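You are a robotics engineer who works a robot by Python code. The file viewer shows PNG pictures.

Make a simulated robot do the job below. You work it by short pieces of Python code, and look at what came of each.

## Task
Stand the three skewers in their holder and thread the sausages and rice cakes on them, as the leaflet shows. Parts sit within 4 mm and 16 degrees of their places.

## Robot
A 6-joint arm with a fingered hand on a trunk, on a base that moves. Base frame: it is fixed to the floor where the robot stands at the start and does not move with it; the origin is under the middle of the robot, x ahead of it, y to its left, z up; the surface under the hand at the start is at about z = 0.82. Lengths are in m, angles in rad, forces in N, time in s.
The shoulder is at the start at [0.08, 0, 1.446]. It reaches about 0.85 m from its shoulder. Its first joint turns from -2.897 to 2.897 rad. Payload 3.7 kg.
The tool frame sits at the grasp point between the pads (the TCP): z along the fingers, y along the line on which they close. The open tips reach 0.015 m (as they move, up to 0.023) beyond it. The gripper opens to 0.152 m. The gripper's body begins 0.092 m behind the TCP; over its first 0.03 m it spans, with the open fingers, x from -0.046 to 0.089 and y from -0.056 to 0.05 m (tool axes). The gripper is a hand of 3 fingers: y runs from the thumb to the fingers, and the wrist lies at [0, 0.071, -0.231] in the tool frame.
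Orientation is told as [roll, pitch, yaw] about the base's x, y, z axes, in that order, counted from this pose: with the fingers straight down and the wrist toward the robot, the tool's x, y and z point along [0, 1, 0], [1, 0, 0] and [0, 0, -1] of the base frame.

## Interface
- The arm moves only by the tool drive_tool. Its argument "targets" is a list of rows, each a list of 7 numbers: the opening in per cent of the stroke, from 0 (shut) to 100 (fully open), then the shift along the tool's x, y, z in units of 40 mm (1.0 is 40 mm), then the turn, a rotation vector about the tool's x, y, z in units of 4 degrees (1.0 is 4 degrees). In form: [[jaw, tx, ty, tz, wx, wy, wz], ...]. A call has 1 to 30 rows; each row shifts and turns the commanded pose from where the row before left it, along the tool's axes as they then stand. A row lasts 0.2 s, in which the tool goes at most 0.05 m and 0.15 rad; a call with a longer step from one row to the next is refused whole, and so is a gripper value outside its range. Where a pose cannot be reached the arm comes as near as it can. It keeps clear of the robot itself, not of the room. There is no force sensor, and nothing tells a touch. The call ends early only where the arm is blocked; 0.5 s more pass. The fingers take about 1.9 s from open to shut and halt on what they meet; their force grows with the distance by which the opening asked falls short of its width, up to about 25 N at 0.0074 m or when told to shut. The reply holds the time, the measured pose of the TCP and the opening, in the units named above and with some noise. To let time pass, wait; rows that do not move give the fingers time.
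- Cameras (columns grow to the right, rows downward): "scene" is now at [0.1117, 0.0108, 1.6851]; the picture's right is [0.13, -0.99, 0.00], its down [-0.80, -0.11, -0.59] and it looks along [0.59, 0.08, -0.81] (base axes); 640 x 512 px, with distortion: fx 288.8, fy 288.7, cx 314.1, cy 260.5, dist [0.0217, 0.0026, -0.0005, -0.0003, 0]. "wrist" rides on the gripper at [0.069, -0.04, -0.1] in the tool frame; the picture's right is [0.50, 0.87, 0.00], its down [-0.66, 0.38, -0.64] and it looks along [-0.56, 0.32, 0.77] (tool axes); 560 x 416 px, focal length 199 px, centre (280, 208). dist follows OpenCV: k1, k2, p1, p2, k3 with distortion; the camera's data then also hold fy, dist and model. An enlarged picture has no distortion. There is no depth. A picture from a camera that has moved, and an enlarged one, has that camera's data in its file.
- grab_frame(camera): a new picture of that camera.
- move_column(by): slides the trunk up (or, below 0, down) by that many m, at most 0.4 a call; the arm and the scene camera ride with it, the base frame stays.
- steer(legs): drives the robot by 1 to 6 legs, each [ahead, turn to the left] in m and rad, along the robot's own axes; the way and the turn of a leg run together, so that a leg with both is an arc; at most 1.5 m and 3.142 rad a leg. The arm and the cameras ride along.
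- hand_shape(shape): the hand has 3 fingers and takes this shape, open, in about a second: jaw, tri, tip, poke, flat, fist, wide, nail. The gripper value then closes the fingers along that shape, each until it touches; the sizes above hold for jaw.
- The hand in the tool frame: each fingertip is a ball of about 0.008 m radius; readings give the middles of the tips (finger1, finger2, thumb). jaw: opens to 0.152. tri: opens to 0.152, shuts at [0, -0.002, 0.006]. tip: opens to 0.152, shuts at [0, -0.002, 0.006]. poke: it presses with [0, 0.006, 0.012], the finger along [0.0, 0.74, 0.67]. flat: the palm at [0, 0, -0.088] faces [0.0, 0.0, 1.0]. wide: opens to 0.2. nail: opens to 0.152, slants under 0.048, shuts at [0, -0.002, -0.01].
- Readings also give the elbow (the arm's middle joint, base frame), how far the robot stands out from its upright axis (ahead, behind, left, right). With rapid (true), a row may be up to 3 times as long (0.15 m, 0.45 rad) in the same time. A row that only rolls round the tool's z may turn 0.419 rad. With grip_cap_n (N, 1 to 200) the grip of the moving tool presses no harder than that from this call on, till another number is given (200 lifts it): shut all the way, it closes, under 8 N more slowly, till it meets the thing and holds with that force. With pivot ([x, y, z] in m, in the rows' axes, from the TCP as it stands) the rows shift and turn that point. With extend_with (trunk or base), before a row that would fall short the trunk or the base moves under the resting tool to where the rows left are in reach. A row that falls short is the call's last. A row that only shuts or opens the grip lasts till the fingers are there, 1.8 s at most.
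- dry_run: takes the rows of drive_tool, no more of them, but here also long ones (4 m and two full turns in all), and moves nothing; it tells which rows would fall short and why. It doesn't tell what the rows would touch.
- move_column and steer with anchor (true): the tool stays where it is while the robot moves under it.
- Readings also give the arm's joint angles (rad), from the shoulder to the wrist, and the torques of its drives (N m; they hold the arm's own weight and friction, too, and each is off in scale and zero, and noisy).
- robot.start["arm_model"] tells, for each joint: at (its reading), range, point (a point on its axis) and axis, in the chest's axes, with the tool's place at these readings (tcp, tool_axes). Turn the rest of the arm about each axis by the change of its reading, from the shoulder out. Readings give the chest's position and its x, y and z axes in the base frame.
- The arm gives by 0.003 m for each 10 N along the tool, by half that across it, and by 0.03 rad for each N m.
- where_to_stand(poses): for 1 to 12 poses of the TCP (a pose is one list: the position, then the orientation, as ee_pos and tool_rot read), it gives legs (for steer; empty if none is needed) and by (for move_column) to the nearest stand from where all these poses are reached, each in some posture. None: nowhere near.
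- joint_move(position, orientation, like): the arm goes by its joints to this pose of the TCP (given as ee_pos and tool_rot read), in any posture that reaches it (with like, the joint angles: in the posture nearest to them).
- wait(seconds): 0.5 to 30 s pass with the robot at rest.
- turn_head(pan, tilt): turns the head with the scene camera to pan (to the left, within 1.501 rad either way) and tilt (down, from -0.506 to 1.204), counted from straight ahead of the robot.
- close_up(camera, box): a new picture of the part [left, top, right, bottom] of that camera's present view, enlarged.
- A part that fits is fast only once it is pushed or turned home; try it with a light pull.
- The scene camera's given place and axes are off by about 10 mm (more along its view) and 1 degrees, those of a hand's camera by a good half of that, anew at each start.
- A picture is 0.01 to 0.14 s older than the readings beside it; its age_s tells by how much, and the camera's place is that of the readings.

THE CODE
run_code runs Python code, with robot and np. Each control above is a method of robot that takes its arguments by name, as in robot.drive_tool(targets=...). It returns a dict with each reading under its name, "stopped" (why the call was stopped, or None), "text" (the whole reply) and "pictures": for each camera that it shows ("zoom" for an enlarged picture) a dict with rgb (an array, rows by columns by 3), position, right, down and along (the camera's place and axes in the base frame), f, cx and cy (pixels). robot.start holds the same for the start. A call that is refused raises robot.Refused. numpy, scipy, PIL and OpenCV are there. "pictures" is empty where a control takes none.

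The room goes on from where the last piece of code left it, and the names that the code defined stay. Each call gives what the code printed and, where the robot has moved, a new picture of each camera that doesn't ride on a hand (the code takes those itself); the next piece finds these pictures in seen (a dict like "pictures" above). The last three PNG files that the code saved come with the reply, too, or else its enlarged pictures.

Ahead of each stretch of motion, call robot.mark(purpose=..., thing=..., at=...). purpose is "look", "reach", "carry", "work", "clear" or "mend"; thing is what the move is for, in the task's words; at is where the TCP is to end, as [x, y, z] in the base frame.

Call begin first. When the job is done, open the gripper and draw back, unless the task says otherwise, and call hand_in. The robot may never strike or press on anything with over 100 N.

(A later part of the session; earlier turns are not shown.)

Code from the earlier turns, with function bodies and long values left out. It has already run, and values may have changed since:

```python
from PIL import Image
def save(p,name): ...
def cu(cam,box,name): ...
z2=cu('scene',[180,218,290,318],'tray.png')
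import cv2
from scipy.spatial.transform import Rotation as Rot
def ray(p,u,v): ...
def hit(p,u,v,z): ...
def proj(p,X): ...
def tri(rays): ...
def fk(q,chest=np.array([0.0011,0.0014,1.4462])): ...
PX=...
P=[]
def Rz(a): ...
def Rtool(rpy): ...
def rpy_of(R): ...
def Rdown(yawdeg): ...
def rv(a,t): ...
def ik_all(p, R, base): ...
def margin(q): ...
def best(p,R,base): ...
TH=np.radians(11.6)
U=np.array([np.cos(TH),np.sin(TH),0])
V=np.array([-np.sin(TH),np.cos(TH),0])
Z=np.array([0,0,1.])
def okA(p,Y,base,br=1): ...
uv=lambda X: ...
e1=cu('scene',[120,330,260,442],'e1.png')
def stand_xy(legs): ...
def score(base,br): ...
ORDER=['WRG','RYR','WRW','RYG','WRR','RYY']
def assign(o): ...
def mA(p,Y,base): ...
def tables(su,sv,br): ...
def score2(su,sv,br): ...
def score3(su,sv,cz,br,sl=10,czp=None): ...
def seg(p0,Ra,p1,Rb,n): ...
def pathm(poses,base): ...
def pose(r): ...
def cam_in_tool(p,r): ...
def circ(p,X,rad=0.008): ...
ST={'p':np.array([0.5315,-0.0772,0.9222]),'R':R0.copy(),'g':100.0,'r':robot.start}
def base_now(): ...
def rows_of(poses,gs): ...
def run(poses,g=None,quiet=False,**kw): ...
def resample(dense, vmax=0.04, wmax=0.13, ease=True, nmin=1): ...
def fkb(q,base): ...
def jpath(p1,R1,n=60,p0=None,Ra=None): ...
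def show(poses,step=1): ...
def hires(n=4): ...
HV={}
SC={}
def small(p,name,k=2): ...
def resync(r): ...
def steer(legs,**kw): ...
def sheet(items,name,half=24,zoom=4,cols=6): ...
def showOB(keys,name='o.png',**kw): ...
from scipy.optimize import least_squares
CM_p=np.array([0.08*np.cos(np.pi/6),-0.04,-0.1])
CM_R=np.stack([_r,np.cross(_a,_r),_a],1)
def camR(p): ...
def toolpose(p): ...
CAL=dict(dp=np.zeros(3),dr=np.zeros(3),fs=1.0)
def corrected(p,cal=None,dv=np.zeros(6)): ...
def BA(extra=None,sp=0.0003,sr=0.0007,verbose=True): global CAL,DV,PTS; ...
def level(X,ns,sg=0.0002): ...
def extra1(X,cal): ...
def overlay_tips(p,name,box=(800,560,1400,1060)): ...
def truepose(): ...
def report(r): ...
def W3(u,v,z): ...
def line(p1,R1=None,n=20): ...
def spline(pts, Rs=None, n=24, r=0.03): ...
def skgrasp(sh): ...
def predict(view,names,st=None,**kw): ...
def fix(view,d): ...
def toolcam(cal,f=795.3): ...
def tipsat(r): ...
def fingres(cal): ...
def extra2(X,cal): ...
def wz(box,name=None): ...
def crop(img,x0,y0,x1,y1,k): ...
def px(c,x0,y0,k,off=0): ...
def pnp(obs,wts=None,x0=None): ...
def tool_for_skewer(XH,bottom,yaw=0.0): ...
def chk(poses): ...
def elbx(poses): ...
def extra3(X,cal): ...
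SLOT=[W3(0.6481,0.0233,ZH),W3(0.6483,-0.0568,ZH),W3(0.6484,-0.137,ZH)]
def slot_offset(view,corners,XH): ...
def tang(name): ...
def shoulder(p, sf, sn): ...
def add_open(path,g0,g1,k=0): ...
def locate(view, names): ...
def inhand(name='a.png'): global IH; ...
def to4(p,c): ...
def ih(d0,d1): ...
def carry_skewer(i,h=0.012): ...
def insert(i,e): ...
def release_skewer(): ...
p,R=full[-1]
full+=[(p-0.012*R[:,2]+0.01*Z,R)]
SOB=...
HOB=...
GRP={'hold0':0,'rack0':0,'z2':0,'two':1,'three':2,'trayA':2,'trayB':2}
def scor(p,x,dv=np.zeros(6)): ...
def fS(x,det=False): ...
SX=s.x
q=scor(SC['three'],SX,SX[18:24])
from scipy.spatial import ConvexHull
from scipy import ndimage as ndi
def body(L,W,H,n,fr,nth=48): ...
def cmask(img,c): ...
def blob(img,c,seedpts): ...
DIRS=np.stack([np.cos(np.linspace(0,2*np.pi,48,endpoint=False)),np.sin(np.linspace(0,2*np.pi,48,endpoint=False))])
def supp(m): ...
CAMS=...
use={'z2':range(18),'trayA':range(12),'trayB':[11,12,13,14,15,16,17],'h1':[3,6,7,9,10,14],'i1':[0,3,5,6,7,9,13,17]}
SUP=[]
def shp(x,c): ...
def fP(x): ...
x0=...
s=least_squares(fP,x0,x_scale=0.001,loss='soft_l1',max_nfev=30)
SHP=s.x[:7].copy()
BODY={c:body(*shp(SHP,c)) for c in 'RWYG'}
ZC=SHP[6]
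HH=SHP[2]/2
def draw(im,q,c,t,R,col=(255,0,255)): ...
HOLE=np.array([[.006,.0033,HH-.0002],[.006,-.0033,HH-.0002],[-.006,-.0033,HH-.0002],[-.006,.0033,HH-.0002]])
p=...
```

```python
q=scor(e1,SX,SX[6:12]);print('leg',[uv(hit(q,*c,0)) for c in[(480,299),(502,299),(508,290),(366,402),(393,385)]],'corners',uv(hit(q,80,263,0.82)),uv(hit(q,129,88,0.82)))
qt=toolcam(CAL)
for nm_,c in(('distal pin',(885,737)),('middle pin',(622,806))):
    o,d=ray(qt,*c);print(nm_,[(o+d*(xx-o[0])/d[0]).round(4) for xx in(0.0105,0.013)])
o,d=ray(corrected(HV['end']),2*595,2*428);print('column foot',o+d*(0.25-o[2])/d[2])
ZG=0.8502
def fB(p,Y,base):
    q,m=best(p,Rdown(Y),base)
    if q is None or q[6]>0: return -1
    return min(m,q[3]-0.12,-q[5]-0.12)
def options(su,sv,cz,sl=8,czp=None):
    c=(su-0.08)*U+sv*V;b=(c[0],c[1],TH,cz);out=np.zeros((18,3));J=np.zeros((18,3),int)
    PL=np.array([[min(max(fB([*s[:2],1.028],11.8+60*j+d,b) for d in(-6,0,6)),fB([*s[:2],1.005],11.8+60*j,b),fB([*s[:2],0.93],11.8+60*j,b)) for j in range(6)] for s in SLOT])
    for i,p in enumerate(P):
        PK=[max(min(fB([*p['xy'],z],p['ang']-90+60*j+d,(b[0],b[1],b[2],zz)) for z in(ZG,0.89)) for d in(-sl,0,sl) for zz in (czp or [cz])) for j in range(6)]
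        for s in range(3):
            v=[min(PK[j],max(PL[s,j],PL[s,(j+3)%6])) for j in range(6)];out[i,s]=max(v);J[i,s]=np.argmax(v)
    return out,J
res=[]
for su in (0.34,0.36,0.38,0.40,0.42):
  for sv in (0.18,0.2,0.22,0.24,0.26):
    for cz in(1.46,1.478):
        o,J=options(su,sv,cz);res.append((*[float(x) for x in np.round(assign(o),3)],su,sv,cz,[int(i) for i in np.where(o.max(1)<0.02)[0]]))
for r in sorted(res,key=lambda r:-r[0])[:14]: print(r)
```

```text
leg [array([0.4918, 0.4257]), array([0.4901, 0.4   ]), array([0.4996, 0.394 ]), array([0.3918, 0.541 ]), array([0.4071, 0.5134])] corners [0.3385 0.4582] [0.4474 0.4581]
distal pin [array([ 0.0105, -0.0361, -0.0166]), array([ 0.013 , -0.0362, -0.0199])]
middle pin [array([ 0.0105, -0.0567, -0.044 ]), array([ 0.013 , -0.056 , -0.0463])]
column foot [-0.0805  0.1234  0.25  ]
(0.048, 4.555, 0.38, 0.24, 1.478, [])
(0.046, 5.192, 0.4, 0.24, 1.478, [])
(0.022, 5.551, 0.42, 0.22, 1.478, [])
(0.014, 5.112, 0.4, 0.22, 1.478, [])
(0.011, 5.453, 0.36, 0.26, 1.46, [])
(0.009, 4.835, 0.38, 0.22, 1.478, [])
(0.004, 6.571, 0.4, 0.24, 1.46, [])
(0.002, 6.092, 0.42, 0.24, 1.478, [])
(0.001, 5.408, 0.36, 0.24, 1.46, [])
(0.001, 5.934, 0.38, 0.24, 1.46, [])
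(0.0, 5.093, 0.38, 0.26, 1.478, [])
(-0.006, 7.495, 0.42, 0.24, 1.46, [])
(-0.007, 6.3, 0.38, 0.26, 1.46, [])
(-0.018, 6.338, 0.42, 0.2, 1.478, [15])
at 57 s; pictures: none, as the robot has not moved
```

```python
FAZ=np.radians([30,150,-90])
def grasp_geom(p,j,dY=0.0):
    # hand heading, TCP and the lone finger's direction (base) for grip j
    Y=p['ang']-90+60*j+dY;R=Rdown(Y);ax=np.array([np.cos(np.radians(p['ang']+dY)),np.sin(np.radians(p['ang']+dY)),0])
    F=[R@np.array([np.cos(a_),np.sin(a_),0]) for a_ in FAZ];k=int(np.argmin([abs(f@ax) for f in F]))
    return Y,np.r_[p['xy'],ZG]-0.0068*F[k],F,k
def dist_piece(X,p):
    l=Rz(-np.radians(p['ang']))@(X-np.r_[p['xy'],ZC]);d=np.abs(l)-[0.02515-0.003,0.0104-0.003,0.0086-0.003]
    return np.linalg.norm(np.maximum(d,0))+min(d.max(),0)-0.003
def clearance(i,j,others,dY=0.0,r=0.029):
    Y,G,F,k=grasp_geom(P[i],j,dY);best_=1
    for f in F:
        for t,rad in((0,0.0095),(0.008,0.0105),(0.016,0.0105)):
            X=G+f*(r+t*0.45)+Z*(-0.0063+t)
            for o in others:
                if o!=i: best_=min(best_,dist_piece(X,P[o])-rad)
    return best_
bs=(0.37-0.08)*U+0.225*V;BB=(bs[0],bs[1],TH,1.478)
PLm=np.array([[ [fB([*s[:2],z],11.8+60*j+d,BB) for z,d in((1.028,0),(1.028,8),(1.005,0),(0.93,0))] for j in (1,2)] for s in SLOT]);print(PLm.round(2))
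for i,p in enumerate(P):
    out=[]
    for j in range(6):
        if j%3==0: continue
        m=[min(fB(grasp_geom(p,j,d)[1]+Z*h,grasp_geom(p,j,d)[0],BB) for h in(0,0.04)) for d in(-10,-5,0,5,10)]
        if max(m)>-0.05: out.append((j,'place j',j%3,np.round(m,2).tolist(),'clear',round(clearance(i,j,range(18))*1000,1)))
    print(i,p['c'],round(p['ang']),out)
```

```text
[[[-0.04  0.04  0.02  0.22]
  [ 0.28  0.14  0.31  0.41]]

 [[ 0.11  0.19  0.17  0.38]
  [ 0.12 -0.02  0.13  0.2 ]]

 [[ 0.27  0.34  0.33  0.55]
  [-0.   -1.    0.    0.04]]]
0 W 41 [(4, 'place j', 1, [0.45, 0.32, 0.19, 0.05, -0.1], 'clear', np.float64(3.6))]
1 W 21 [(4, 'place j', 1, [0.47, 0.51, 0.53, 0.41, 0.28], 'clear', np.float64(-10.6))]
2 G 14 [(4, 'place j', 1, [0.54, 0.58, 0.59, 0.5, 0.38], 'clear', np.float64(-9.5))]
3 R 165 [(1, 'place j', 1, [-1.0, 0.16, 0.34, 0.42, 0.48], 'clear', np.float64(-2.2))]
4 R 97 [(2, 'place j', 2, [0.49, 0.54, 0.58, 0.62, 0.67], 'clear', np.float64(-9.3))]
5 R 16 [(4, 'place j', 1, [0.77, 0.67, 0.57, 0.46, 0.34], 'clear', np.float64(-4.5))]
6 R 100 [(1, 'place j', 1, [-1.0, -1.0, -1.0, -1.0, 0.19], 'clear', np.float64(-5.1)), (2, 'place j', 2, [0.64, 0.69, 0.74, 0.78, 0.83], 'clear', np.float64(-0.5))]
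7 R 99 [(2, 'place j', 2, [0.64, 0.69, 0.73, 0.77, 0.8], 'clear', np.float64(1.1))]
8 R 118 [(1, 'place j', 1, [0.08, 0.11, 0.14, 0.17, 0.21], 'clear', np.float64(-3.4)), (2, 'place j', 2, [0.58, 0.63, 0.68, 0.73, 0.78], 'clear', np.float64(-9.2))]
9 G 30 [(2, 'place j', 2, [0.06, 0.08, 0.11, 0.14, 0.18], 'clear', np.float64(-8.0)), (4, 'place j', 1, [0.17, 0.04, -0.09, -1.0, -1.0], 'clear', np.float64(-8.0))]
10 Y 18 [(2, 'place j', 2, [0.01, 0.03, 0.06, 0.09, 0.12], 'clear', np.float64(-7.5)), (4, 'place j', 1, [0.28, 0.16, 0.03, -0.1, -1.0], 'clear', np.float64(-7.5))]
11 W 3 [(4, 'place j', 1, [0.66, 0.72, 0.77, 0.77, 0.67], 'clear', np.float64(10.7))]
12 Y 117 [(1, 'place j', 1, [-0.08, -0.05, -0.02, 0.02, 0.06], 'clear', np.float64(17.7)), (2, 'place j', 2, [0.46, 0.51, 0.57, 0.62, 0.67], 'clear', np.float64(22.8))]
13 R 129 [(1, 'place j', 1, [0.18, 0.23, 0.29, 0.34, 0.39], 'clear', np.float64(-7.7)), (2, 'place j', 2, [0.75, 0.65, 0.55, 0.44, 0.32], 'clear', np.float64(10.6))]
14 R 102 [(1, 'place j', 1, [0.04, 0.08, 0.12, 0.17, 0.22], 'clear', np.float64(4.2)), (2, 'place j', 2, [0.65, 0.71, 0.76, 0.78, 0.68], 'clear', np.float64(0.5))]
15 Y 66 [(2, 'place j', 2, [-0.03, 0.02, 0.06, 0.11, 0.15], 'clear', np.float64(15.4))]
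16 Y 21 [(4, 'place j', 1, [0.5, 0.37, 0.24, 0.09, -0.06], 'clear', np.float64(5.3))]
17 W 125 [(1, 'place j', 1, [0.25, 0.31, 0.37, 0.43, 0.49], 'clear', np.float64(21.5)), (2, 'place j', 2, [0.58, 0.47, 0.34, 0.21, 0.06], 'clear', np.float64(8.0))]
at 57 s; pictures: none, as the robot has not moved
```

```python
BC=W3(0.321,0.163,0);HD=TH+np.radians(52);BB=(BC[0],BC[1],HD,1.478);print('shoulder',uv(BC+0.08*np.array([np.cos(HD),np.sin(HD),0])))
def clear2(i,j,o,dY=0,r=0.029,sy=0,sx=0):
    Y,G,F,k=grasp_geom(P[i],j,dY);G=G+sy*F[k]+sx*np.cross(Z,F[k]);b=1
    for f in F:
        for t in(0,0.003,0.006,0.012):
            b=min(b,dist_piece(G+f*(r+t*0.49)+Z*(-0.0063+t),P[o])-0.0085)
    return b
OPT={}
for i,p in enumerate(P):
    for j in (1,2,4,5):
        for dY in (0,-4,4,-8,8):
            Y,G,F,k=grasp_geom(p,j,dY);m=min(fB(G+Z*h,Y,BB) for h in(0,0.04))
            if m>0.05: OPT[i,j]=(dY,m,np.array([clear2(i,j,o,dY) if o!=i else 1 for o in range(18)]));break
PLM={(s,j):min(max(fB([*SLOT[s][:2],1.028],11.8+60*j+d,BB) for d in(-8,0,8)),fB([*SLOT[s][:2],1.0],11.8+60*j,BB)) for s in range(3) for j in(1,2)};print(PLM)
slots=[(l,s) for l in range(6) for s in range(3)]
def cost(perm,det=False):
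    left=np.ones(18,bool);tot=0;out=[]
    for (l,s),i in zip(slots,perm):
        left[i]=False;bc=None
        for j in(1,2,4,5):
            if (i,j) not in OPT: continue
            dY,m,cl=OPT[i,j];c=cl[left].min() if left.any() else 1
            v=np.exp(-min(c,0.01)/0.003)+3*np.exp(-PLM[s,j%3]/0.04)+0.5*np.exp(-m/0.1)+0.02*abs(dY)+0.1*(j==4)
            if bc is None or v<bc[0]: bc=(v,j,dY,round(m,2),round(c*1000,1),int(np.where(left,cl,9).argmin()))
        tot+=bc[0];out.append((l,s,i,P[i]['c'],*bc[1:]))
    return out if det else tot
rng=np.random.default_rng(0);bestp=None
for rep in range(4):
    pool={c:list(rng.permutation([i for i in range(18) if P[i]['c']==c])) for c in 'RWYG'};perm=[int(pool[ORDER[l][s]].pop()) for l,s in slots];c0=cost(perm)
    for it in range(5000):
        a_,b_=rng.integers(18,size=2)
        if P[perm[a_]]['c']!=P[perm[b_]]['c'] or a_==b_: continue
        p2=perm.copy();p2[a_],p2[b_]=p2[b_],p2[a_];c1_=cost(p2)
        if c1_<c0+0.5*(1-it/5000)*rng.exponential(): perm,c0=p2,c1_
    print(c0)
    if bestp is None or c0<bestp[0]: bestp=(c0,perm)
PLAN=cost(bestp[1],True)
for r_ in PLAN: print(r_)
def emul(poses,B):
    b=base_now();b=(ST['r']['chest position'][0],ST['r']['chest position'][1],b[2],b[3]);D=Rz(b[2]-B[2])
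    return [(D@(p-[B[0],B[1],B[3]])+[b[0],b[1],b[3]],D@R) for p,R in poses]
Y,G,F,k=grasp_geom(P[17],2)
pre=emul([(G+0.2*Z,Rdown(Y))],BB)[0];print(uv(pre[0]),pre[0][2],best(*pre,base_now()))
jp=jpath(*pre,n=8)[1:]
for s_,j in((0,1),(2,1),(2,2),(0,2)):
    ps=jp+emul([(np.r_[SLOT[s_][:2],z],Rdown(11.8+60*j+d)) for z,d in((1.03,8 if j==1 else -8),(1.0,0),(0.92,0))],BB)
    print(s_,j,robot.dry_run(targets=rows_of(ps,[20]*len(ps)))['text'].split('\n')[0])
```

```text
shoulder [0.3703 0.226 ]
{(0, 1): np.float64(0.035576075842955523), (0, 2): np.float64(0.3120937913417121), (1, 1): np.float64(0.18886140492764403), (1, 2): np.float64(0.1362706516017802), (2, 1): np.float64(0.3419979638248012), (2, 2): np.float64(0.004749740896324184)}
37.926538057654895
37.926538057654895
37.926538057654895
37.926538057654895
(0, 0, 11, 'W', 4, 0, np.float64(0.78), np.float64(12.5), 13)
(0, 1, 13, 'R', 2, 0, np.float64(0.55), np.float64(12.0), 9)
(0, 2, 2, 'G', 4, 0, np.float64(0.59), np.float64(-9.9), 1)
(1, 0, 7, 'R', 2, 0, np.float64(0.74), np.float64(2.7), 3)
(1, 1, 15, 'Y', 2, 0, np.float64(0.06), np.float64(17.2), 16)
(1, 2, 3, 'R', 1, 0, np.float64(0.35), np.float64(13.6), 6)
(2, 0, 17, 'W', 2, 0, np.float64(0.34), np.float64(9.2), 16)
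(2, 1, 8, 'R', 1, 0, np.float64(0.14), np.float64(-1.4), 4)
(2, 2, 1, 'W', 4, 0, np.float64(0.53), np.float64(10.1), 0)
(3, 0, 6, 'R', 2, 0, np.float64(0.74), np.float64(15.5), 5)
(3, 1, 12, 'Y', 2, 0, np.float64(0.57), np.float64(52.5), 5)
(3, 2, 9, 'G', 4, -8, np.float64(0.11), np.float64(-3.6), 10)
(4, 0, 0, 'W', 4, 0, np.float64(0.18), np.float64(25.9), 4)
(4, 1, 4, 'R', 2, 0, np.float64(0.58), np.float64(7.1), 5)
(4, 2, 5, 'R', 4, 0, np.float64(0.56), np.float64(86.6), 10)
(5, 0, 14, 'R', 2, 0, np.float64(0.76), np.float64(9.2), 10)
(5, 1, 16, 'Y', 4, 0, np.float64(0.23), np.float64(76.0), 10)
(5, 2, 10, 'Y', 4, -4, np.float64(0.13), 1000, 0)
[ 0.3046 -0.3138] 1.0190000000000001 (array([ 1.1577, -0.1918,  0.    ,  2.4743, -0.2502, -1.6219, -2.8455]), np.float64(0.09128770259142982))
0 1 every row is in reach
2 1 every row is in reach
2 2 every row is in reach
0 2 every row is in reach
at 57 s; pictures: scene
```

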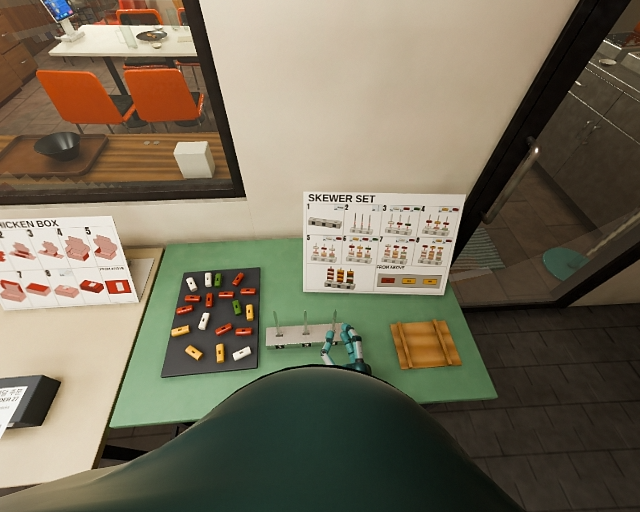

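```python
PLAN=[[l,s,i,j,dY] for (l,s,i,c,j,dY,*_) in PLAN]
PLAN[0][2:],PLAN[6][2:]=PLAN[6][2:],PLAN[0][2:];print(PLAN)
BBe=(BC[0],BC[1],HD,base_now()[3]+0.032)
pre=emul([(W3(0.665,0.16,1.02),Rdown(148))],BBe)[0]
path=resample(jpath(*pre),vmax=0.04,wmax=0.135);chk(path);show(path,2);print(elbx(path).round(3))
HANDPTS=np.array([[0.025,0.015,0.014],[-0.025,0.015,0.014],[0,-0.03,0.014],[0.065,0.04,-0.045],[-0.065,0.04,-0.045],[0,-0.075,-0.045],[0.09,-0.05,-0.09],[0,0.07,-0.23]])
print('max u',np.array([(HANDPTS@R.T+p)@U for p,R in path]).max(1).round(3),'min z',np.array([(HANDPTS@R.T+p)[:,2] for p,R in path]).min(1).round(3))
print(robot.dry_run(targets=rows_of(path,[29]*len(path)))['text'])
```

```text
[[0, 0, 17, 2, 0], [0, 1, 13, 2, 0], [0, 2, 2, 4, 0], [1, 0, 7, 2, 0], [1, 1, 15, 2, 0], [1, 2, 3, 1, 0], [2, 0, 11, 4, 0], [2, 1, 8, 1, 0], [2, 2, 1, 4, 0], [3, 0, 6, 2, 0], [3, 1, 12, 2, 0], [3, 2, 9, 4, -8], [4, 0, 0, 4, 0], [4, 1, 4, 2, 0], [4, 2, 5, 4, 0], [5, 0, 14, 2, 0], [5, 1, 16, 4, 0], [5, 2, 10, 4, -4]]
rows 25 margin 0.17 max dq [0.01 0.   0.   0.05 0.09 0.01 0.1 ]
[ 0.606 -0.151] 0.941 [ 87.  -3. -69.] [ 0.85 -0.07  0.    1.18  1.35 -1.84 -0.52] 0.17
[ 0.605 -0.156] 0.943 [ 87. -18. -66.] [ 0.86 -0.07  0.    1.26  1.21 -1.82 -0.68] 0.19
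[ 0.601 -0.161] 0.943 [ 86. -32. -62.] [ 0.87 -0.07  0.    1.35  1.07 -1.8  -0.85] 0.21
[ 0.595 -0.167] 0.942 [ 82. -46. -54.] [ 0.88 -0.08  0.    1.43  0.92 -1.78 -1.01] 0.23
[ 0.586 -0.175] 0.938 [ 72. -58. -40.] [ 0.89 -0.08  0.    1.52  0.78 -1.76 -1.18] 0.25
[ 0.572 -0.186] 0.934 [ 49. -67. -14.] [ 0.9  -0.08  0.    1.61  0.63 -1.74 -1.35] 0.27
[ 0.555 -0.201] 0.929 [ 15. -67.  25.] [ 0.91 -0.08  0.    1.69  0.49 -1.71 -1.52] 0.29
[ 0.533 -0.221] 0.924 [ -7. -59.  52.] [ 0.92 -0.08  0.    1.78  0.34 -1.69 -1.7 ] 0.32
[ 0.505 -0.245] 0.923 [-15. -47.  66.] [ 0.93 -0.08  0.    1.88  0.18 -1.67 -1.88] 0.34
[ 0.472 -0.274] 0.928 [-16. -33.  74.] [ 0.94 -0.08  0.    1.97  0.02 -1.65 -2.06] 0.36
[ 0.432 -0.304] 0.941 [-12. -20.  79.] [ 0.95 -0.08  0.    2.07 -0.14 -1.62 -2.25] 0.39
[ 0.385 -0.333] 0.965 [-6. -8. 82.] [ 0.97 -0.09  0.    2.17 -0.31 -1.6  -2.44] 0.4
[ 0.35 -0.35] 0.988 [-0.  0. 84.] [ 0.97 -0.09  0.    2.24 -0.42 -1.58 -2.58] 0.33
[0.087 0.086 0.086 0.086 0.086 0.086 0.086 0.086 0.085 0.085 0.085 0.085 0.085 0.085 0.084 0.084 0.084 0.084 0.084 0.084 0.084 0.083 0.083 0.083 0.083]
max u [0.624 0.623 0.622 0.622 0.621 0.619 0.617 0.614 0.61  0.605 0.599 0.592 0.584 0.574 0.563 0.551 0.538 0.528 0.516 0.503 0.488 0.471 0.453 0.432 0.424] min z [0.88  0.887 0.895 0.903 0.906 0.899 0.892 0.887 0.882 0.878 0.876 0.876 0.876 0.879 0.884 0.89  0.892 0.895 0.9   0.908 0.918 0.931 0.947 0.966 0.974]
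every row is in reach
fingertips at the last pose, as now bent (base frame): [[0.394, -0.259, 0.983], [0.436, -0.263, 0.983], [0.411, -0.296, 0.983]]
at 57 s; pictures: scene
```

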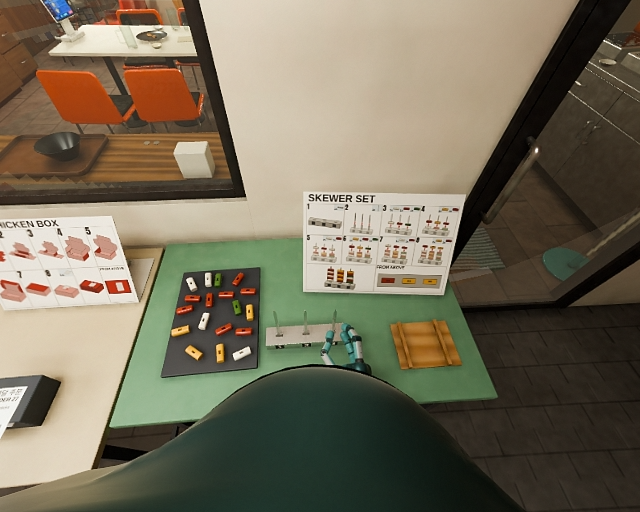

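```python
robot.mark(purpose='reach',thing='white rice cake',at=grasp_geom(P[17],2)[1].tolist())
run(path,29)
SC['tips0']=cu('scene',[262,296,352,358],'b.png')
def column(by):
    z0=ST['r']['chest position'][2];r=robot.move_column(by=by);ST['r']=r;ST['p']=ST['p']+Z*by;print('column',r['stopped'],r['chest position'],r['trunk travel left (down, up)']);report(r)
column(0.032)
c0=np.array([0.2042,-0.0003,0]);d=BC-c0;ch=np.arctan2(d[1],d[0]);tn=2*(HD-ch);L=np.linalg.norm(d)*(tn/2)/np.sin(tn/2)
print(np.degrees([ch,tn]),L)
r=steer([[0.0,float(ch-tn/2-0.0015)],[float(L),float(tn)]]);print(r['text'])
```

```text
t 62.8 stop None uvz [ 0.3493 -0.3502] 0.9873 err uvz mm [-1.   0.1 -0.6] rot err [ 0.22 -0.32 -0.06] gap 0.0449 chest 1.4468
  q [0.99, -0.084, 0.0, 2.239, -0.412, -1.58, -2.588] tips [[0.0262, 0.0145, 0.0061], [-0.0257, 0.0156, 0.0058], [-0.0002, -0.0293, 0.0066]]
column None [0.2023, -0.0012, 1.4776] [-0.839, 0.001]
t 63.8 stop None uvz [ 0.3497 -0.3501] 1.0194 err uvz mm [-0.6  0.2 -0.6] rot err [ 0.22 -0.28  0.06] gap 0.0449 chest 1.4776
  q [0.99, -0.082, 0.0, 2.238, -0.41, -1.578, -2.587] tips [[0.0262, 0.0145, 0.0061], [-0.0257, 0.0156, 0.0058], [-0.0002, -0.0293, 0.0066]]
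[ 70.9634 -14.7267] 0.23816097161930017
base (0.2815, 0.2209, 1.113, 1.4778) [0.3202 0.1598]
t 69.1 stop None uvz [0.6641 0.158 ] 1.0191 err uvz mm [ 0.7 -0.8 -0.9] rot err [ 0.4  0.  -0.1] gap 0.0449 chest 1.4778
  q [0.986, -0.082, 0.0, 2.239, -0.415, -1.581, -2.587] tips [[0.0262, 0.0145, 0.0061], [-0.0257, 0.0156, 0.0058], [-0.0002, -0.0293, 0.0066]]
time: 69.1
ee_pos: [0.6176, 0.2878, 1.0211]
tool_rot: [-0.004, -0.002, 2.585]
finger_gap: 0.0449
shape: jaw
fingertips: [[0.0262, 0.0145, 0.0061], [-0.0257, 0.0156, 0.0058], [-0.0002, -0.0293, 0.0066]]
joint angles: [0.986, -0.082, 0.0, 2.239, -0.415, -1.581, -2.587]
joint torques: [-0.31, 4.38, -0.4, 5.47, -0.22, 0.62, -0.05]
elbow: [0.3243, 0.3009, 1.1361]
trunk travel left (down, up): [-0.839, 0.001]
robot x, y, heading: [0.2815, 0.2209, 1.113]
stands out: [0.274, 0.268, 0.304, 0.347]
chest position: [0.28, 0.2213, 1.4778]
chest axes: [[0.4428, 0.8966, 0.003], [-0.8966, 0.4428, -0.0002], [-0.0015, -0.0026, 1.0]]
head pan, tilt: [0.131, 0.937]
at 69 s; pictures: scene, b.png
```

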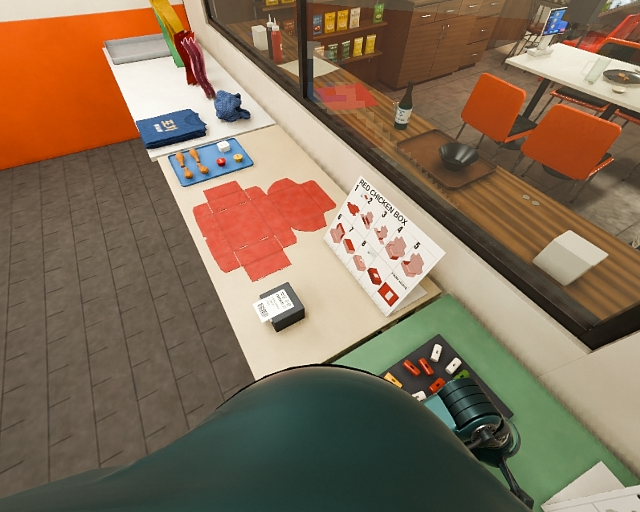

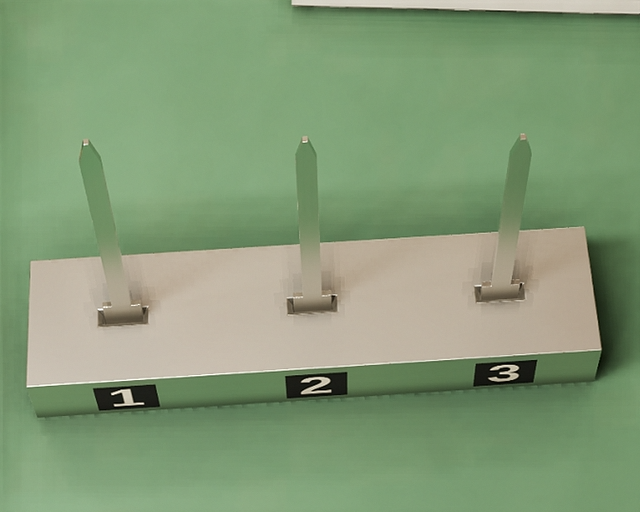

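```python
robot.mark(purpose='look',thing='holder and skewers',at=ST['p'].tolist())
r=robot.turn_head(pan=-1.3,tilt=1.0);ST['r']=r;report(r)
HV['t0']=hires();q=corrected(HV['t0']);im=HV['t0']['rgb'].copy()
for p in P: draw(im,q,p['c'],np.r_[p['xy'],ZC],Rz(np.radians(p['ang'])))
Image.fromarray(im[0:1000,300:1800]).save('a.png')
```

```text
t 71.0 stop None uvz [0.6648 0.1604] 1.0192 err uvz mm [ 1.4  1.6 -0.8] rot err [ 0.19  0.12 -0.1 ] gap 0.0449 chest 1.4778
  q [0.986, -0.082, 0.0, 2.239, -0.415, -1.58, -2.587] tips [[0.0262, 0.0145, 0.0061], [-0.0257, 0.0156, 0.0058], [-0.0002, -0.0293, 0.0066]]
at 71 s; pictures: scene, a.png
```

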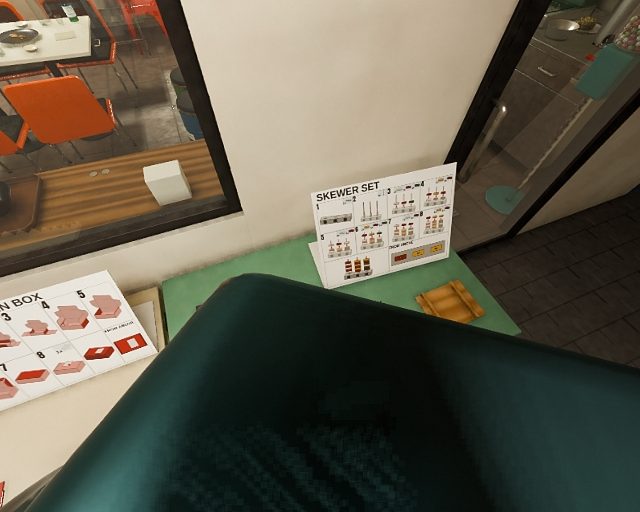

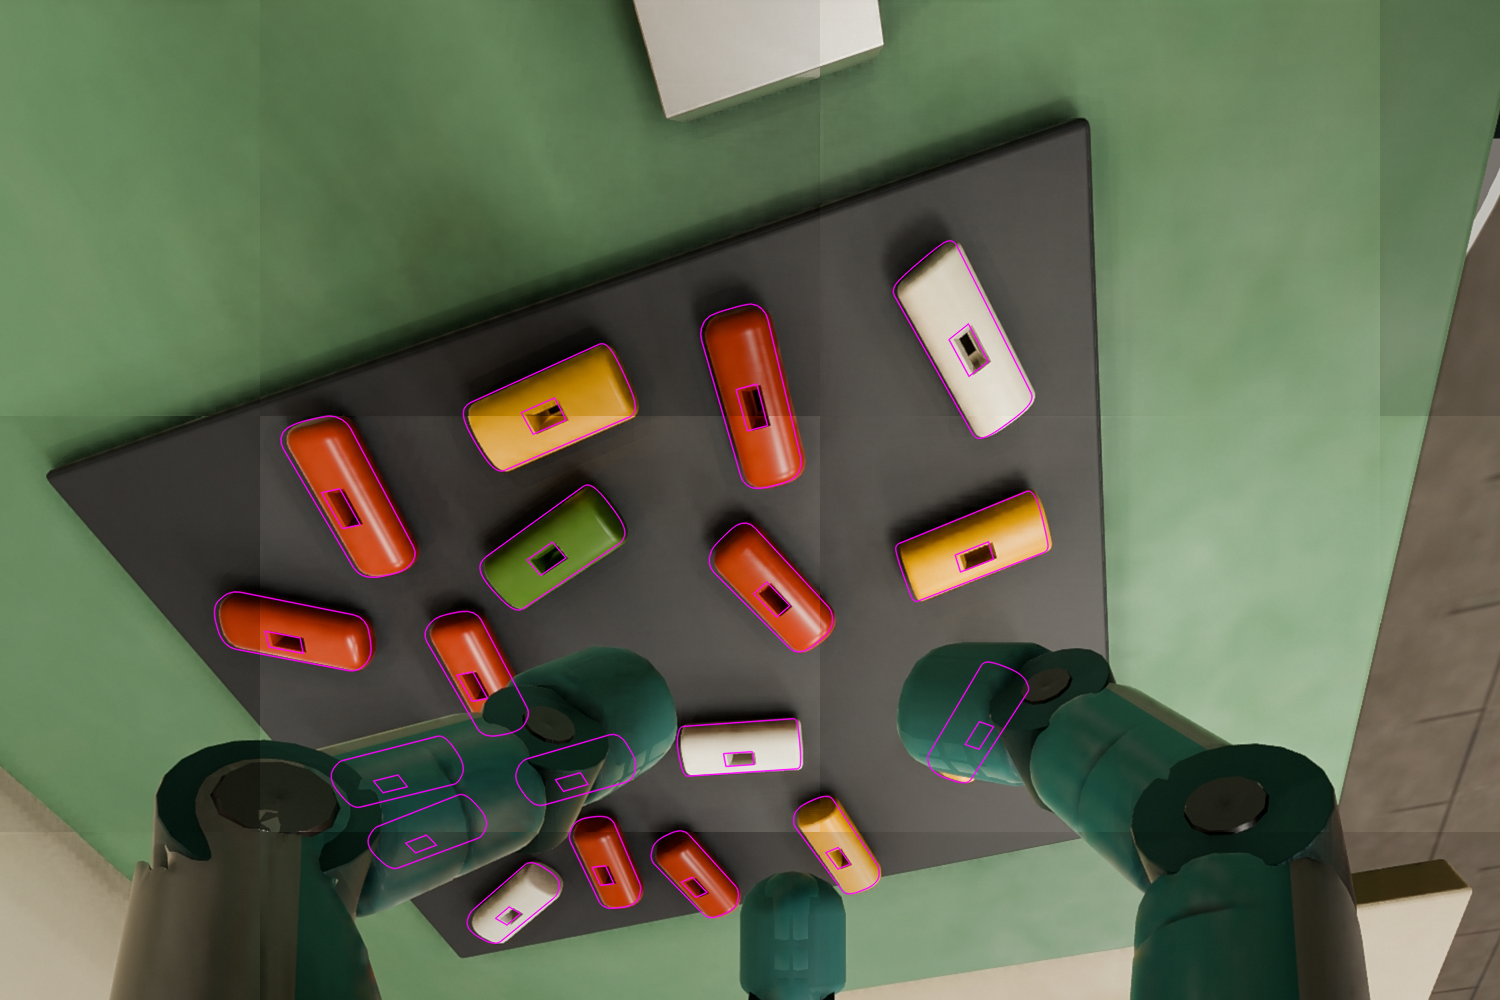

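```python
ST['p']=ST['p']+W3(0.0013,0.0012,-0.0008);ST['R']=Rot.from_rotvec(np.radians([0.2,0.03,-0.08])).as_matrix()@ST['R']
def cam_at(p,t=None,R=None):
    # the picture's camera, calibrated, for the tool standing at t,R (default: the commanded pose)
    t=ST['p'] if t is None else t;R=ST['R'] if R is None else R
    Rc=R@CM_R@Rot.from_rotvec(CAL['dr']).as_matrix();q=dict(p)
    q.update(position=t+R@(CM_p+CAL['dp']),right=Rc[:,0],down=Rc[:,1],along=Rc[:,2],f=p['f']*CAL['fs'],cx=p['cx']-0.5,cy=p['cy']-0.5);return q
FULL=dict(f=198.8,cx=280.0,cy=208.0)
def zoom_on(Xtool,w=112):
    c=proj(cam_at(FULL,np.zeros(3),np.eye(3)),Xtool);h=w*416/560
    x0=int(np.clip(c[0]-w/2,0,560-w));y0=int(np.clip(c[1]-h/2,0,416-h-1))
    return wz([x0,y0,x0+w,int(y0+round(h))])
def fingermask(img):
    h=cv2.cvtColor(np.ascontiguousarray(img),cv2.COLOR_RGB2HSV_FULL).astype(float);H_=h[...,0]*360/256
    return ndi.binary_opening((H_>140)&(H_<205)&(h[...,1]>60),iterations=2)
def fit_piece(p,c,t0_,R0_,prior_t=(0.004,0.004,0.002),prior_r=(0.12,0.08,0.15),name=None,use_hole=True,mask=None):
    # pose of a part in the TOOL frame from one wrist close-up
    q=cam_at(p,np.zeros(3),np.eye(3));img=np.ascontiguousarray(p['rgb']);k=q['f']/1000
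    seeds=proj(q,np.array([[x,y,0.004] for x in np.linspace(-.02,.02,11) for y in(-.005,0,.005)])@R0_.T+t0_)
    X=proj(q,BODY[c]@R0_.T+t0_);roi=np.zeros(img.shape[:2],np.uint8);cv2.fillConvexPoly(roi,X[ConvexHull(X).vertices].astype(np.int32),1)
    m=blob(img,c,seeds) if mask is None else mask
    cs=max(cv2.findContours(m.astype(np.uint8),cv2.RETR_EXTERNAL,cv2.CHAIN_APPROX_NONE)[0],key=len)[::3,0].astype(float)
    fd=ndi.distance_transform_edt(~fingermask(img));ok=(fd[cs[:,1].astype(int),cs[:,0].astype(int)]>9*k)&(cs.min(1)>2)&(cs[:,0]<557)&(cs[:,1]<413);cs=cs[ok]
    lab=cv2.GaussianBlur(cv2.cvtColor(img,cv2.COLOR_RGB2LAB).astype(np.float32),(0,0),0.8)
    def T(x): return t0_+x[:3],R0_@Rot.from_rotvec(x[3:]).as_matrix()
    hp=[]
    def f(x):
        t,R=T(x);X=proj(q,BODY[c]@R.T+t);E=ConvexHull(X).equations
        res=list(((cs@E[:,:2].T+E[:,2]).max(1)+0.5)/k*0.5)
        Hc=proj(q,HOLE@R.T+t)
        for e,pt in hp:
            d=Hc[(e+1)%4]-Hc[e];res.append(((pt-Hc[e])@np.array([d[1],-d[0]]))/np.linalg.norm(d)/k*0.7)
        return np.r_[res,x[:3]/prior_t*2,x[3:]/prior_r*2]
    x=np.zeros(6)
    for fs_ in(6,1.5): x=least_squares(f,x,x_scale=[.001]*3+[.05]*3,loss='cauchy',f_scale=fs_).x
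    hs=0
    if use_hole:
        # slide the hole's outline over the picture to the strongest edges, then refine per edge
        t,R=T(x);Hc=proj(q,HOLE@R.T+t);pts=[];ns=[];es=[]
        for e in range(4):
            d=Hc[(e+1)%4]-Hc[e];n=np.array([d[1],-d[0]])/np.linalg.norm(d)
            for a_ in np.linspace(.15,.85,8 if e%2 else 5): pts.append(Hc[e]+a_*d);ns.append(n);es.append(e)
        pts,ns=np.array(pts),np.array(ns)
        def smp(Pp): return np.stack([ndi.map_coordinates(lab[...,ch],[Pp[...,1],Pp[...,0]],order=1,mode='nearest') for ch in range(3)],-1)
        def gr(Pp): return np.sqrt(np.linalg.norm(smp(Pp+1.3*ns)-smp(Pp-1.3*ns),axis=-1))
        sh=np.array([(a_,b_) for a_ in np.arange(-20,20.1,1)*k for b_ in np.arange(-20,20.1,1)*k]);sc=gr(pts[None]+sh[:,None]).mean(1);s0=sh[sc.argmax()];hs=sc.max()
        offs=np.arange(-3,3.1,0.5)*k;g=gr(pts[None]+s0+offs[:,None,None]*ns[None]);hp=[(e,pt+s0+offs[o]*n) for e,pt,n,o in zip(es,pts,ns,g.argmax(0))]
        for fs_ in(8,1.5): x=least_squares(f,x,x_scale=[.001]*3+[.05]*3,loss='cauchy',f_scale=fs_).x
    t,R=T(x);r_=f(x)[:-6]
    im=img.copy();draw(im,q,c,t,R)
    for pt in cs[::2]: cv2.circle(im,tuple(int(v) for v in pt),1,(0,255,255),-1)
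    print('  fit tool mm',(t*1000).round(1),'moved',(x[:3]*1000).round(1),'roll,pitch,yaw',np.degrees(x[3:]).round(1),'n',len(cs),'med res',np.median(np.abs(r_)).round(2),'inl',(np.abs(r_)<1.2).mean().round(2),'hole',round(float(hs),1))
    return t,R,im
def piece_in_tool(i): return ST['R'].T@(np.r_[P[i]['xy'],ZC]-ST['p']),ST['R'].T@Rz(np.radians(P[i]['ang']))
def look_piece(i,w=130):
    t0_,R0_=piece_in_tool(i);p=zoom_on(t0_,w);t,R,im=fit_piece(p,P[i]['c'],t0_,R0_,(0.004,0.004,0.001),(0.01,0.01,0.15));return t,R,im
def put(name,*ims): Image.fromarray(np.hstack(ims)).save(name)
i=17;Y,G,F,k=grasp_geom(P[i],2);RG=Rdown(Y)
robot.mark(purpose='reach',thing='white rice cake',at=G.tolist())
path=resample(spline([G+0.08*Z,G+0.024*Z],[RG,RG],r=0.04),vmax=0.035);chk(path);run(path,29)
t,R,im=look_piece(i);put('a.png',im)
```

```text
rows 6 margin 0.32 max dq [0.06 0.08 0.   0.13 0.04 0.14 0.04]
t 72.6 stop None uvz [0.6113 0.1351] 0.8723 err uvz mm [-0.6 -0.3 -1.9] rot err [-0.18  0.17 -0.02] gap 0.0449 chest 1.4778
  q [1.166, -0.309, 0.0, 1.868, -0.312, -0.925, -2.649] tips [[0.0262, 0.0145, 0.0061], [-0.0257, 0.0156, 0.0058], [-0.0002, -0.0293, 0.0066]]
  fit tool mm [ 0.2  5.7 37.5] moved [-5.7  2.3  5.6] roll,pitch,yaw [0.  0.1 0.7] n 185 med res 0.85 inl 0.62 hole 6.2
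at 73 s; pictures: scene, a.png
```

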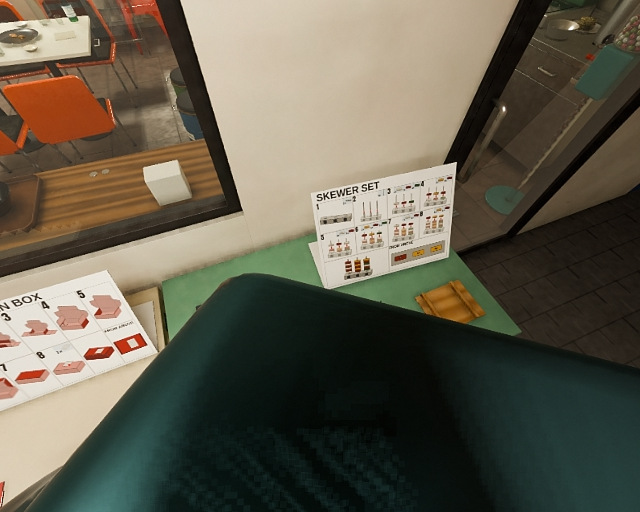

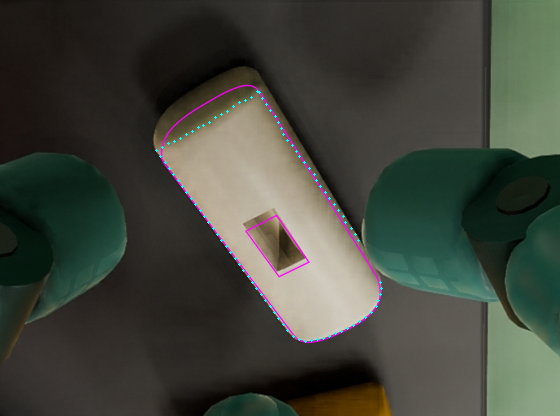

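```python
def cmask(img,c):
    h=cv2.cvtColor(cv2.GaussianBlur(np.ascontiguousarray(img),(0,0),0.7),cv2.COLOR_RGB2HSV_FULL).astype(float);H_=h[...,0]*360/256;S=h[...,1]/255;Vv=h[...,2]/255
    if c=='R': m=((H_<24)|(H_>345))&(S>0.55)&(Vv>0.12)
    if c=='Y': m=(H_>24)&(H_<56)&(S>0.42)&(Vv>0.16)
    if c=='G': m=(H_>62)&(H_<112)&(S>0.58)&(Vv>0.06)
    if c=='W': m=((Vv>0.45)&(S<0.4)&((H_<70)|(S<0.08)))|((Vv>0.17)&(H_>30)&(H_<66)&(S>0.2)&(S<0.6))
    return m
t,R,im=look_piece(i);put('a.png',im);print(piece_in_tool(i)[0])
```

```text
fit tool mm [ 5.2  2.3 30.2] moved [-0.7 -1.1 -1.8] roll,pitch,yaw [ 0.5  0.7 -0.8] n 202 med res 0.64 inl 0.82 hole 5.6
[0.0059 0.0034 0.0319]
at 73 s; pictures: a.png
```

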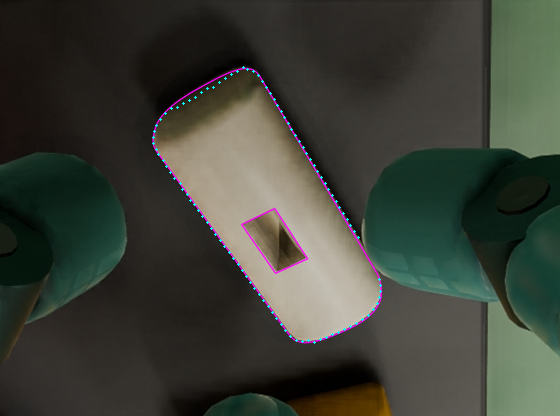

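```python
def lone(k): return np.array([np.cos(FAZ[k]),np.sin(FAZ[k]),0])
def down_and_grip(t,k,cap=6,g0=29):
    want=0.0068*lone(k)+np.array([0,0,0.0079]);G=ST['p']+ST['R']@(t-want);R=ST['R'];h=(ST['p']-G)[2]
    run([(G+Z*x,R) for x in(h*0.7,h*0.3,0.0015,0,0,0)],[g0]*5+[0],grip_cap_n=cap);return want
want=down_and_grip(t,k)
R_in=R
tg,Rg,im1=fit_piece(zoom_on(want),'W',want,R_in)
robot.mark(purpose='carry',thing='white rice cake',at=[*SLOT[0][:2],0.926])
p=ST['p'].copy();run([(p+Z*h,ST['R']) for h in(0.005,0.018,0.035,0.045)])
th_,Rh,im2=fit_piece(zoom_on(want),'W',want,R_in);put('a.png',im1,im2)
```

```text
t 75.1 stop None uvz [0.6129 0.1361] 0.852 err uvz mm [-0.3  0.9  0. ] rot err [-0.11  0.19 -0.  ] gap 0.0249 chest 1.4778
  q [1.162, -0.293, 0.0, 1.775, -0.335, -0.853, -2.613] tips [[0.0214, 0.012, 0.0076], [-0.0192, 0.0106, 0.0057], [0.0005, -0.0184, 0.0052]]
  fit tool mm [ 5.5  4.3 10.6] moved [-0.4  0.9  2.7] roll,pitch,yaw [-3.6 -1.  -0.7] n 203 med res 0.51 inl 0.76 hole 5.5
t 76.4 stop None uvz [0.615  0.1367] 0.8972 err uvz mm [1.8 1.5 0.3] rot err [-0.14  0.17 -0.03] gap 0.025 chest 1.4778
  q [1.157, -0.311, 0.0, 1.962, -0.3, -1.016, -2.672] tips [[0.0214, 0.012, 0.0076], [-0.0163, 0.009, 0.0056], [0.0004, -0.0168, 0.0056]]
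  fit tool mm [5.9 3.6 9.2] moved [0.  0.2 1.3] roll,pitch,yaw [29.5 -3.8  3.2] n 191 med res 0.73 inl 0.62 hole 5.3
at 76 s; pictures: scene, a.png
```

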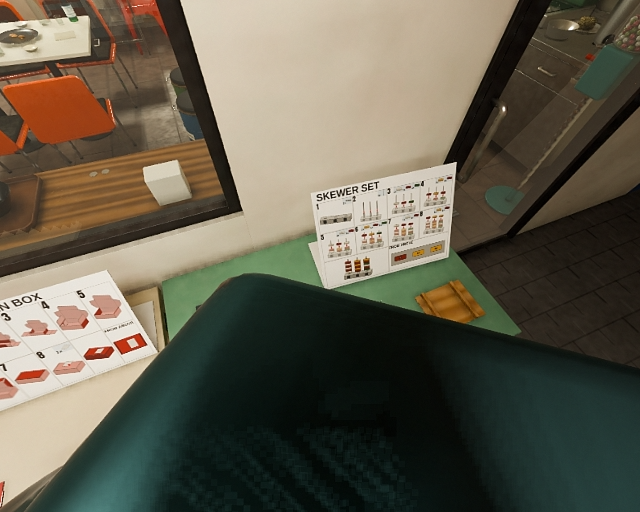

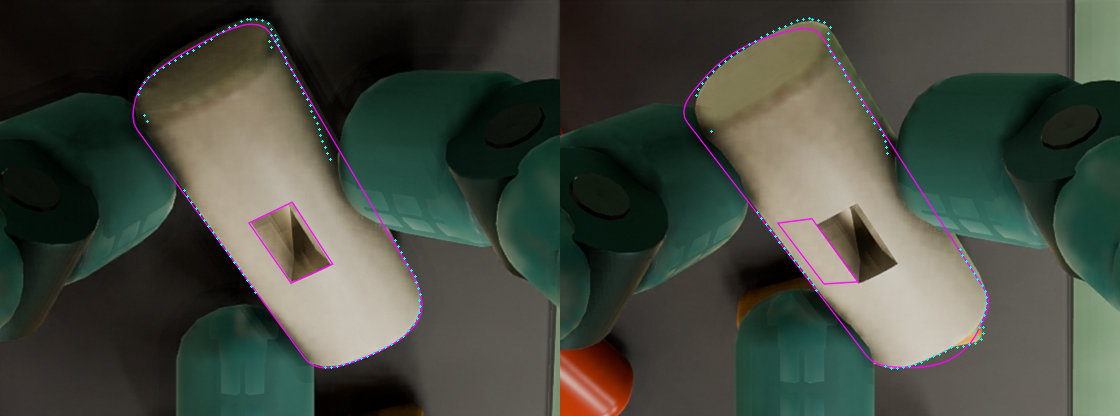

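```python
def hull_pts(X,n=110):
    Hh=X[ConvexHull(X).vertices];Hh=np.vstack([Hh,Hh[:1]]);d=np.diff(Hh,axis=0);l=np.linalg.norm(d,axis=1);s=np.r_[0,np.cumsum(l)];t=np.linspace(0,s[-1],n,endpoint=False)
    i_=np.searchsorted(s,t,'right')-1;return Hh[i_]+d[i_]*((t-s[i_])/l[i_])[:,None],np.stack([d[i_,1],-d[i_,0]],1)/l[i_,None]
def fit_piece(p,c,t0_,R0_,prior_t=(0.004,0.004,0.0015),prior_r=(0.12,0.06,0.12),rng_=26,quiet=False):
    q=cam_at(p,np.zeros(3),np.eye(3));img=np.ascontiguousarray(p['rgb']);k=q['f']/1000
    lg=np.log(cv2.GaussianBlur(img.astype(np.float32),(0,0),0.8)+14);fd=ndi.distance_transform_edt(~fingermask(img))
    def smp(Pp,A=lg): return np.stack([ndi.map_coordinates(A[...,ch],[Pp[...,1],Pp[...,0]],order=1,mode='nearest') for ch in range(3)],-1)
    def sharp(Pp,ns):
        g=smp(Pp+1.2*ns)-smp(Pp-1.2*ns);g=g-0.5*((smp(Pp+5.4*ns)-smp(Pp+3*ns))+(smp(Pp-3*ns)-smp(Pp-5.4*ns)))*0.8
        return g
    def mag(g): m=g.mean(-1,keepdims=True);return np.sqrt(m[...,0]**2+4*((g-m)**2).sum(-1))
    def T(x): return t0_+x[:3],R0_@Rot.from_rotvec(x[3:]).as_matrix()
    def holepts(x):
        t,R=T(x);Hc=proj(q,HOLE@R.T+t);pts=[];ns=[];es=[]
        for e in range(4):
            d=Hc[(e+1)%4]-Hc[e];n=np.array([d[1],-d[0]])/np.linalg.norm(d);n=n*np.sign(n@(Hc[e]-Hc.mean(0)))
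            for a_ in np.linspace(.15,.85,7): pts.append(Hc[e]+a_*d);ns.append(n);es.append(e)
        return np.array(pts),np.array(ns),np.array(es),Hc
    # 1: find the hole: edges on all four sides, and darker inside than round it
    x=np.zeros(6);pts,ns,es,Hc=holepts(x);g_=np.arange(-rng_,rng_+.1,1.5)*k;sh=np.array([(a_,b_) for a_ in g_ for b_ in g_])
    PP=pts[None]+sh[:,None];ed=np.maximum.reduce([mag(sharp(PP+o*ns,ns)) for o in(-1.5,0,1.5)]).reshape(-1,4,7).mean(2)
    dk=(smp(PP+5*k*ns)-smp(PP-5*k*ns)).mean(-1).reshape(-1,4,7).mean(2)
    sc=np.sqrt(np.minimum(ed,0.5)).sum(1)+2*np.clip(dk,-.25,.25).sum(1);s0=sh[sc.argmax()]
    hp=[(e,pt+s0) for e,pt in zip(es,pts)];cs=np.zeros((0,2))
    def f(x):
        t,R=T(x);res=[]
        if len(cs):
            E=ConvexHull(proj(q,BODY[c]@R.T+t)).equations;res=list((cs@E[:,:2].T+E[:,2]).max(1)/k*0.6)
        Hc=proj(q,HOLE@R.T+t)
        for e,pt in hp:
            d=Hc[(e+1)%4]-Hc[e];res.append(((pt-Hc[e])@np.array([d[1],-d[0]]))/np.linalg.norm(d)/k*0.7)
        return np.r_[res,x[:3]/prior_t*1.5,x[3:]/prior_r*1.5]
    x=least_squares(lambda y:f(np.r_[y,0,0,0,0]),np.zeros(2),x_scale=.001).x;x=np.r_[x,0,0,0,0]
    for w_,fs_ in((14,4),(9,2.5),(5,1.5),(3,1.2)):
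        t,R=T(x);sp,sn=hull_pts(proj(q,BODY[c]@R.T+t));offs=np.arange(-w_,w_+.1,0.5)*k
        g=mag(sharp(sp[None]+offs[:,None,None]*sn[None],sn[None]))*np.exp(-0.3*(offs/(w_*k))**2)[:,None];cs=sp+offs[g.argmax(0)][:,None]*sn
        ok=(cs.min(1)>4)&(cs[:,0]<555)&(cs[:,1]<411)&(g.max(0)>0.05);cs=cs[ok];sp=sp[ok]
        ok=(fd[cs[:,1].astype(int),cs[:,0].astype(int)]>6*k)&(fd[np.clip(sp[:,1],0,415).astype(int),np.clip(sp[:,0],0,559).astype(int)]>4*k);cs=cs[ok]
        pts,ns,es,Hc=holepts(x);offs=np.arange(-3.5,3.6,0.5)*k;g=mag(sharp(pts[None]+offs[:,None,None]*ns[None],ns[None]));hp=[(e,pt+offs[o]*n) for e,pt,n,o in zip(es,pts,ns,g.argmax(0))]
        x=least_squares(f,x,x_scale=[.001]*3+[.05]*3,loss='cauchy',f_scale=fs_).x
    t,R=T(x);r_=f(x)[:-6]
    im=img.copy();draw(im,q,c,t,R)
    for pt in cs: cv2.circle(im,tuple(int(round(v)) for v in pt),1,(0,255,255),-1)
    if not quiet: print('  fit tool mm',(t*1000).round(1),'moved',(x[:3]*1000).round(1),'roll,pitch,yaw',np.degrees(x[3:]).round(1),'n',len(cs),'inl',(np.abs(r_[:len(cs)])<1.2).mean().round(2),(np.abs(r_[len(cs):])<1.2).mean().round(2),'hole',round(float(sc.max()),1))
    FIT['q']=((np.abs(r_[:len(cs)])<1.2).mean(),(np.abs(r_[len(cs):])<1.2).mean(),x)
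    return t,R,im
FIT={}
pz=zoom_on(want);th_,Rh,im2=fit_piece(pz,'W',want,R_in)
_,_,im3=fit_piece(pz,'W',want+np.array([0.001,-0.002,0.001]),R_in);put('a.png',im2,im3)
```

```text
fit tool mm [7.3 3.7 8. ] moved [1.4 0.3 0.1] roll,pitch,yaw [-6.5  1.1 -0.5] n 70 inl 0.97 0.75 hole 4.6
  fit tool mm [7.3 3.8 8.1] moved [ 0.4  2.4 -0.8] roll,pitch,yaw [-6.5  1.  -0.4] n 71 inl 0.97 0.75 hole 4.6
at 76 s; pictures: a.png
```

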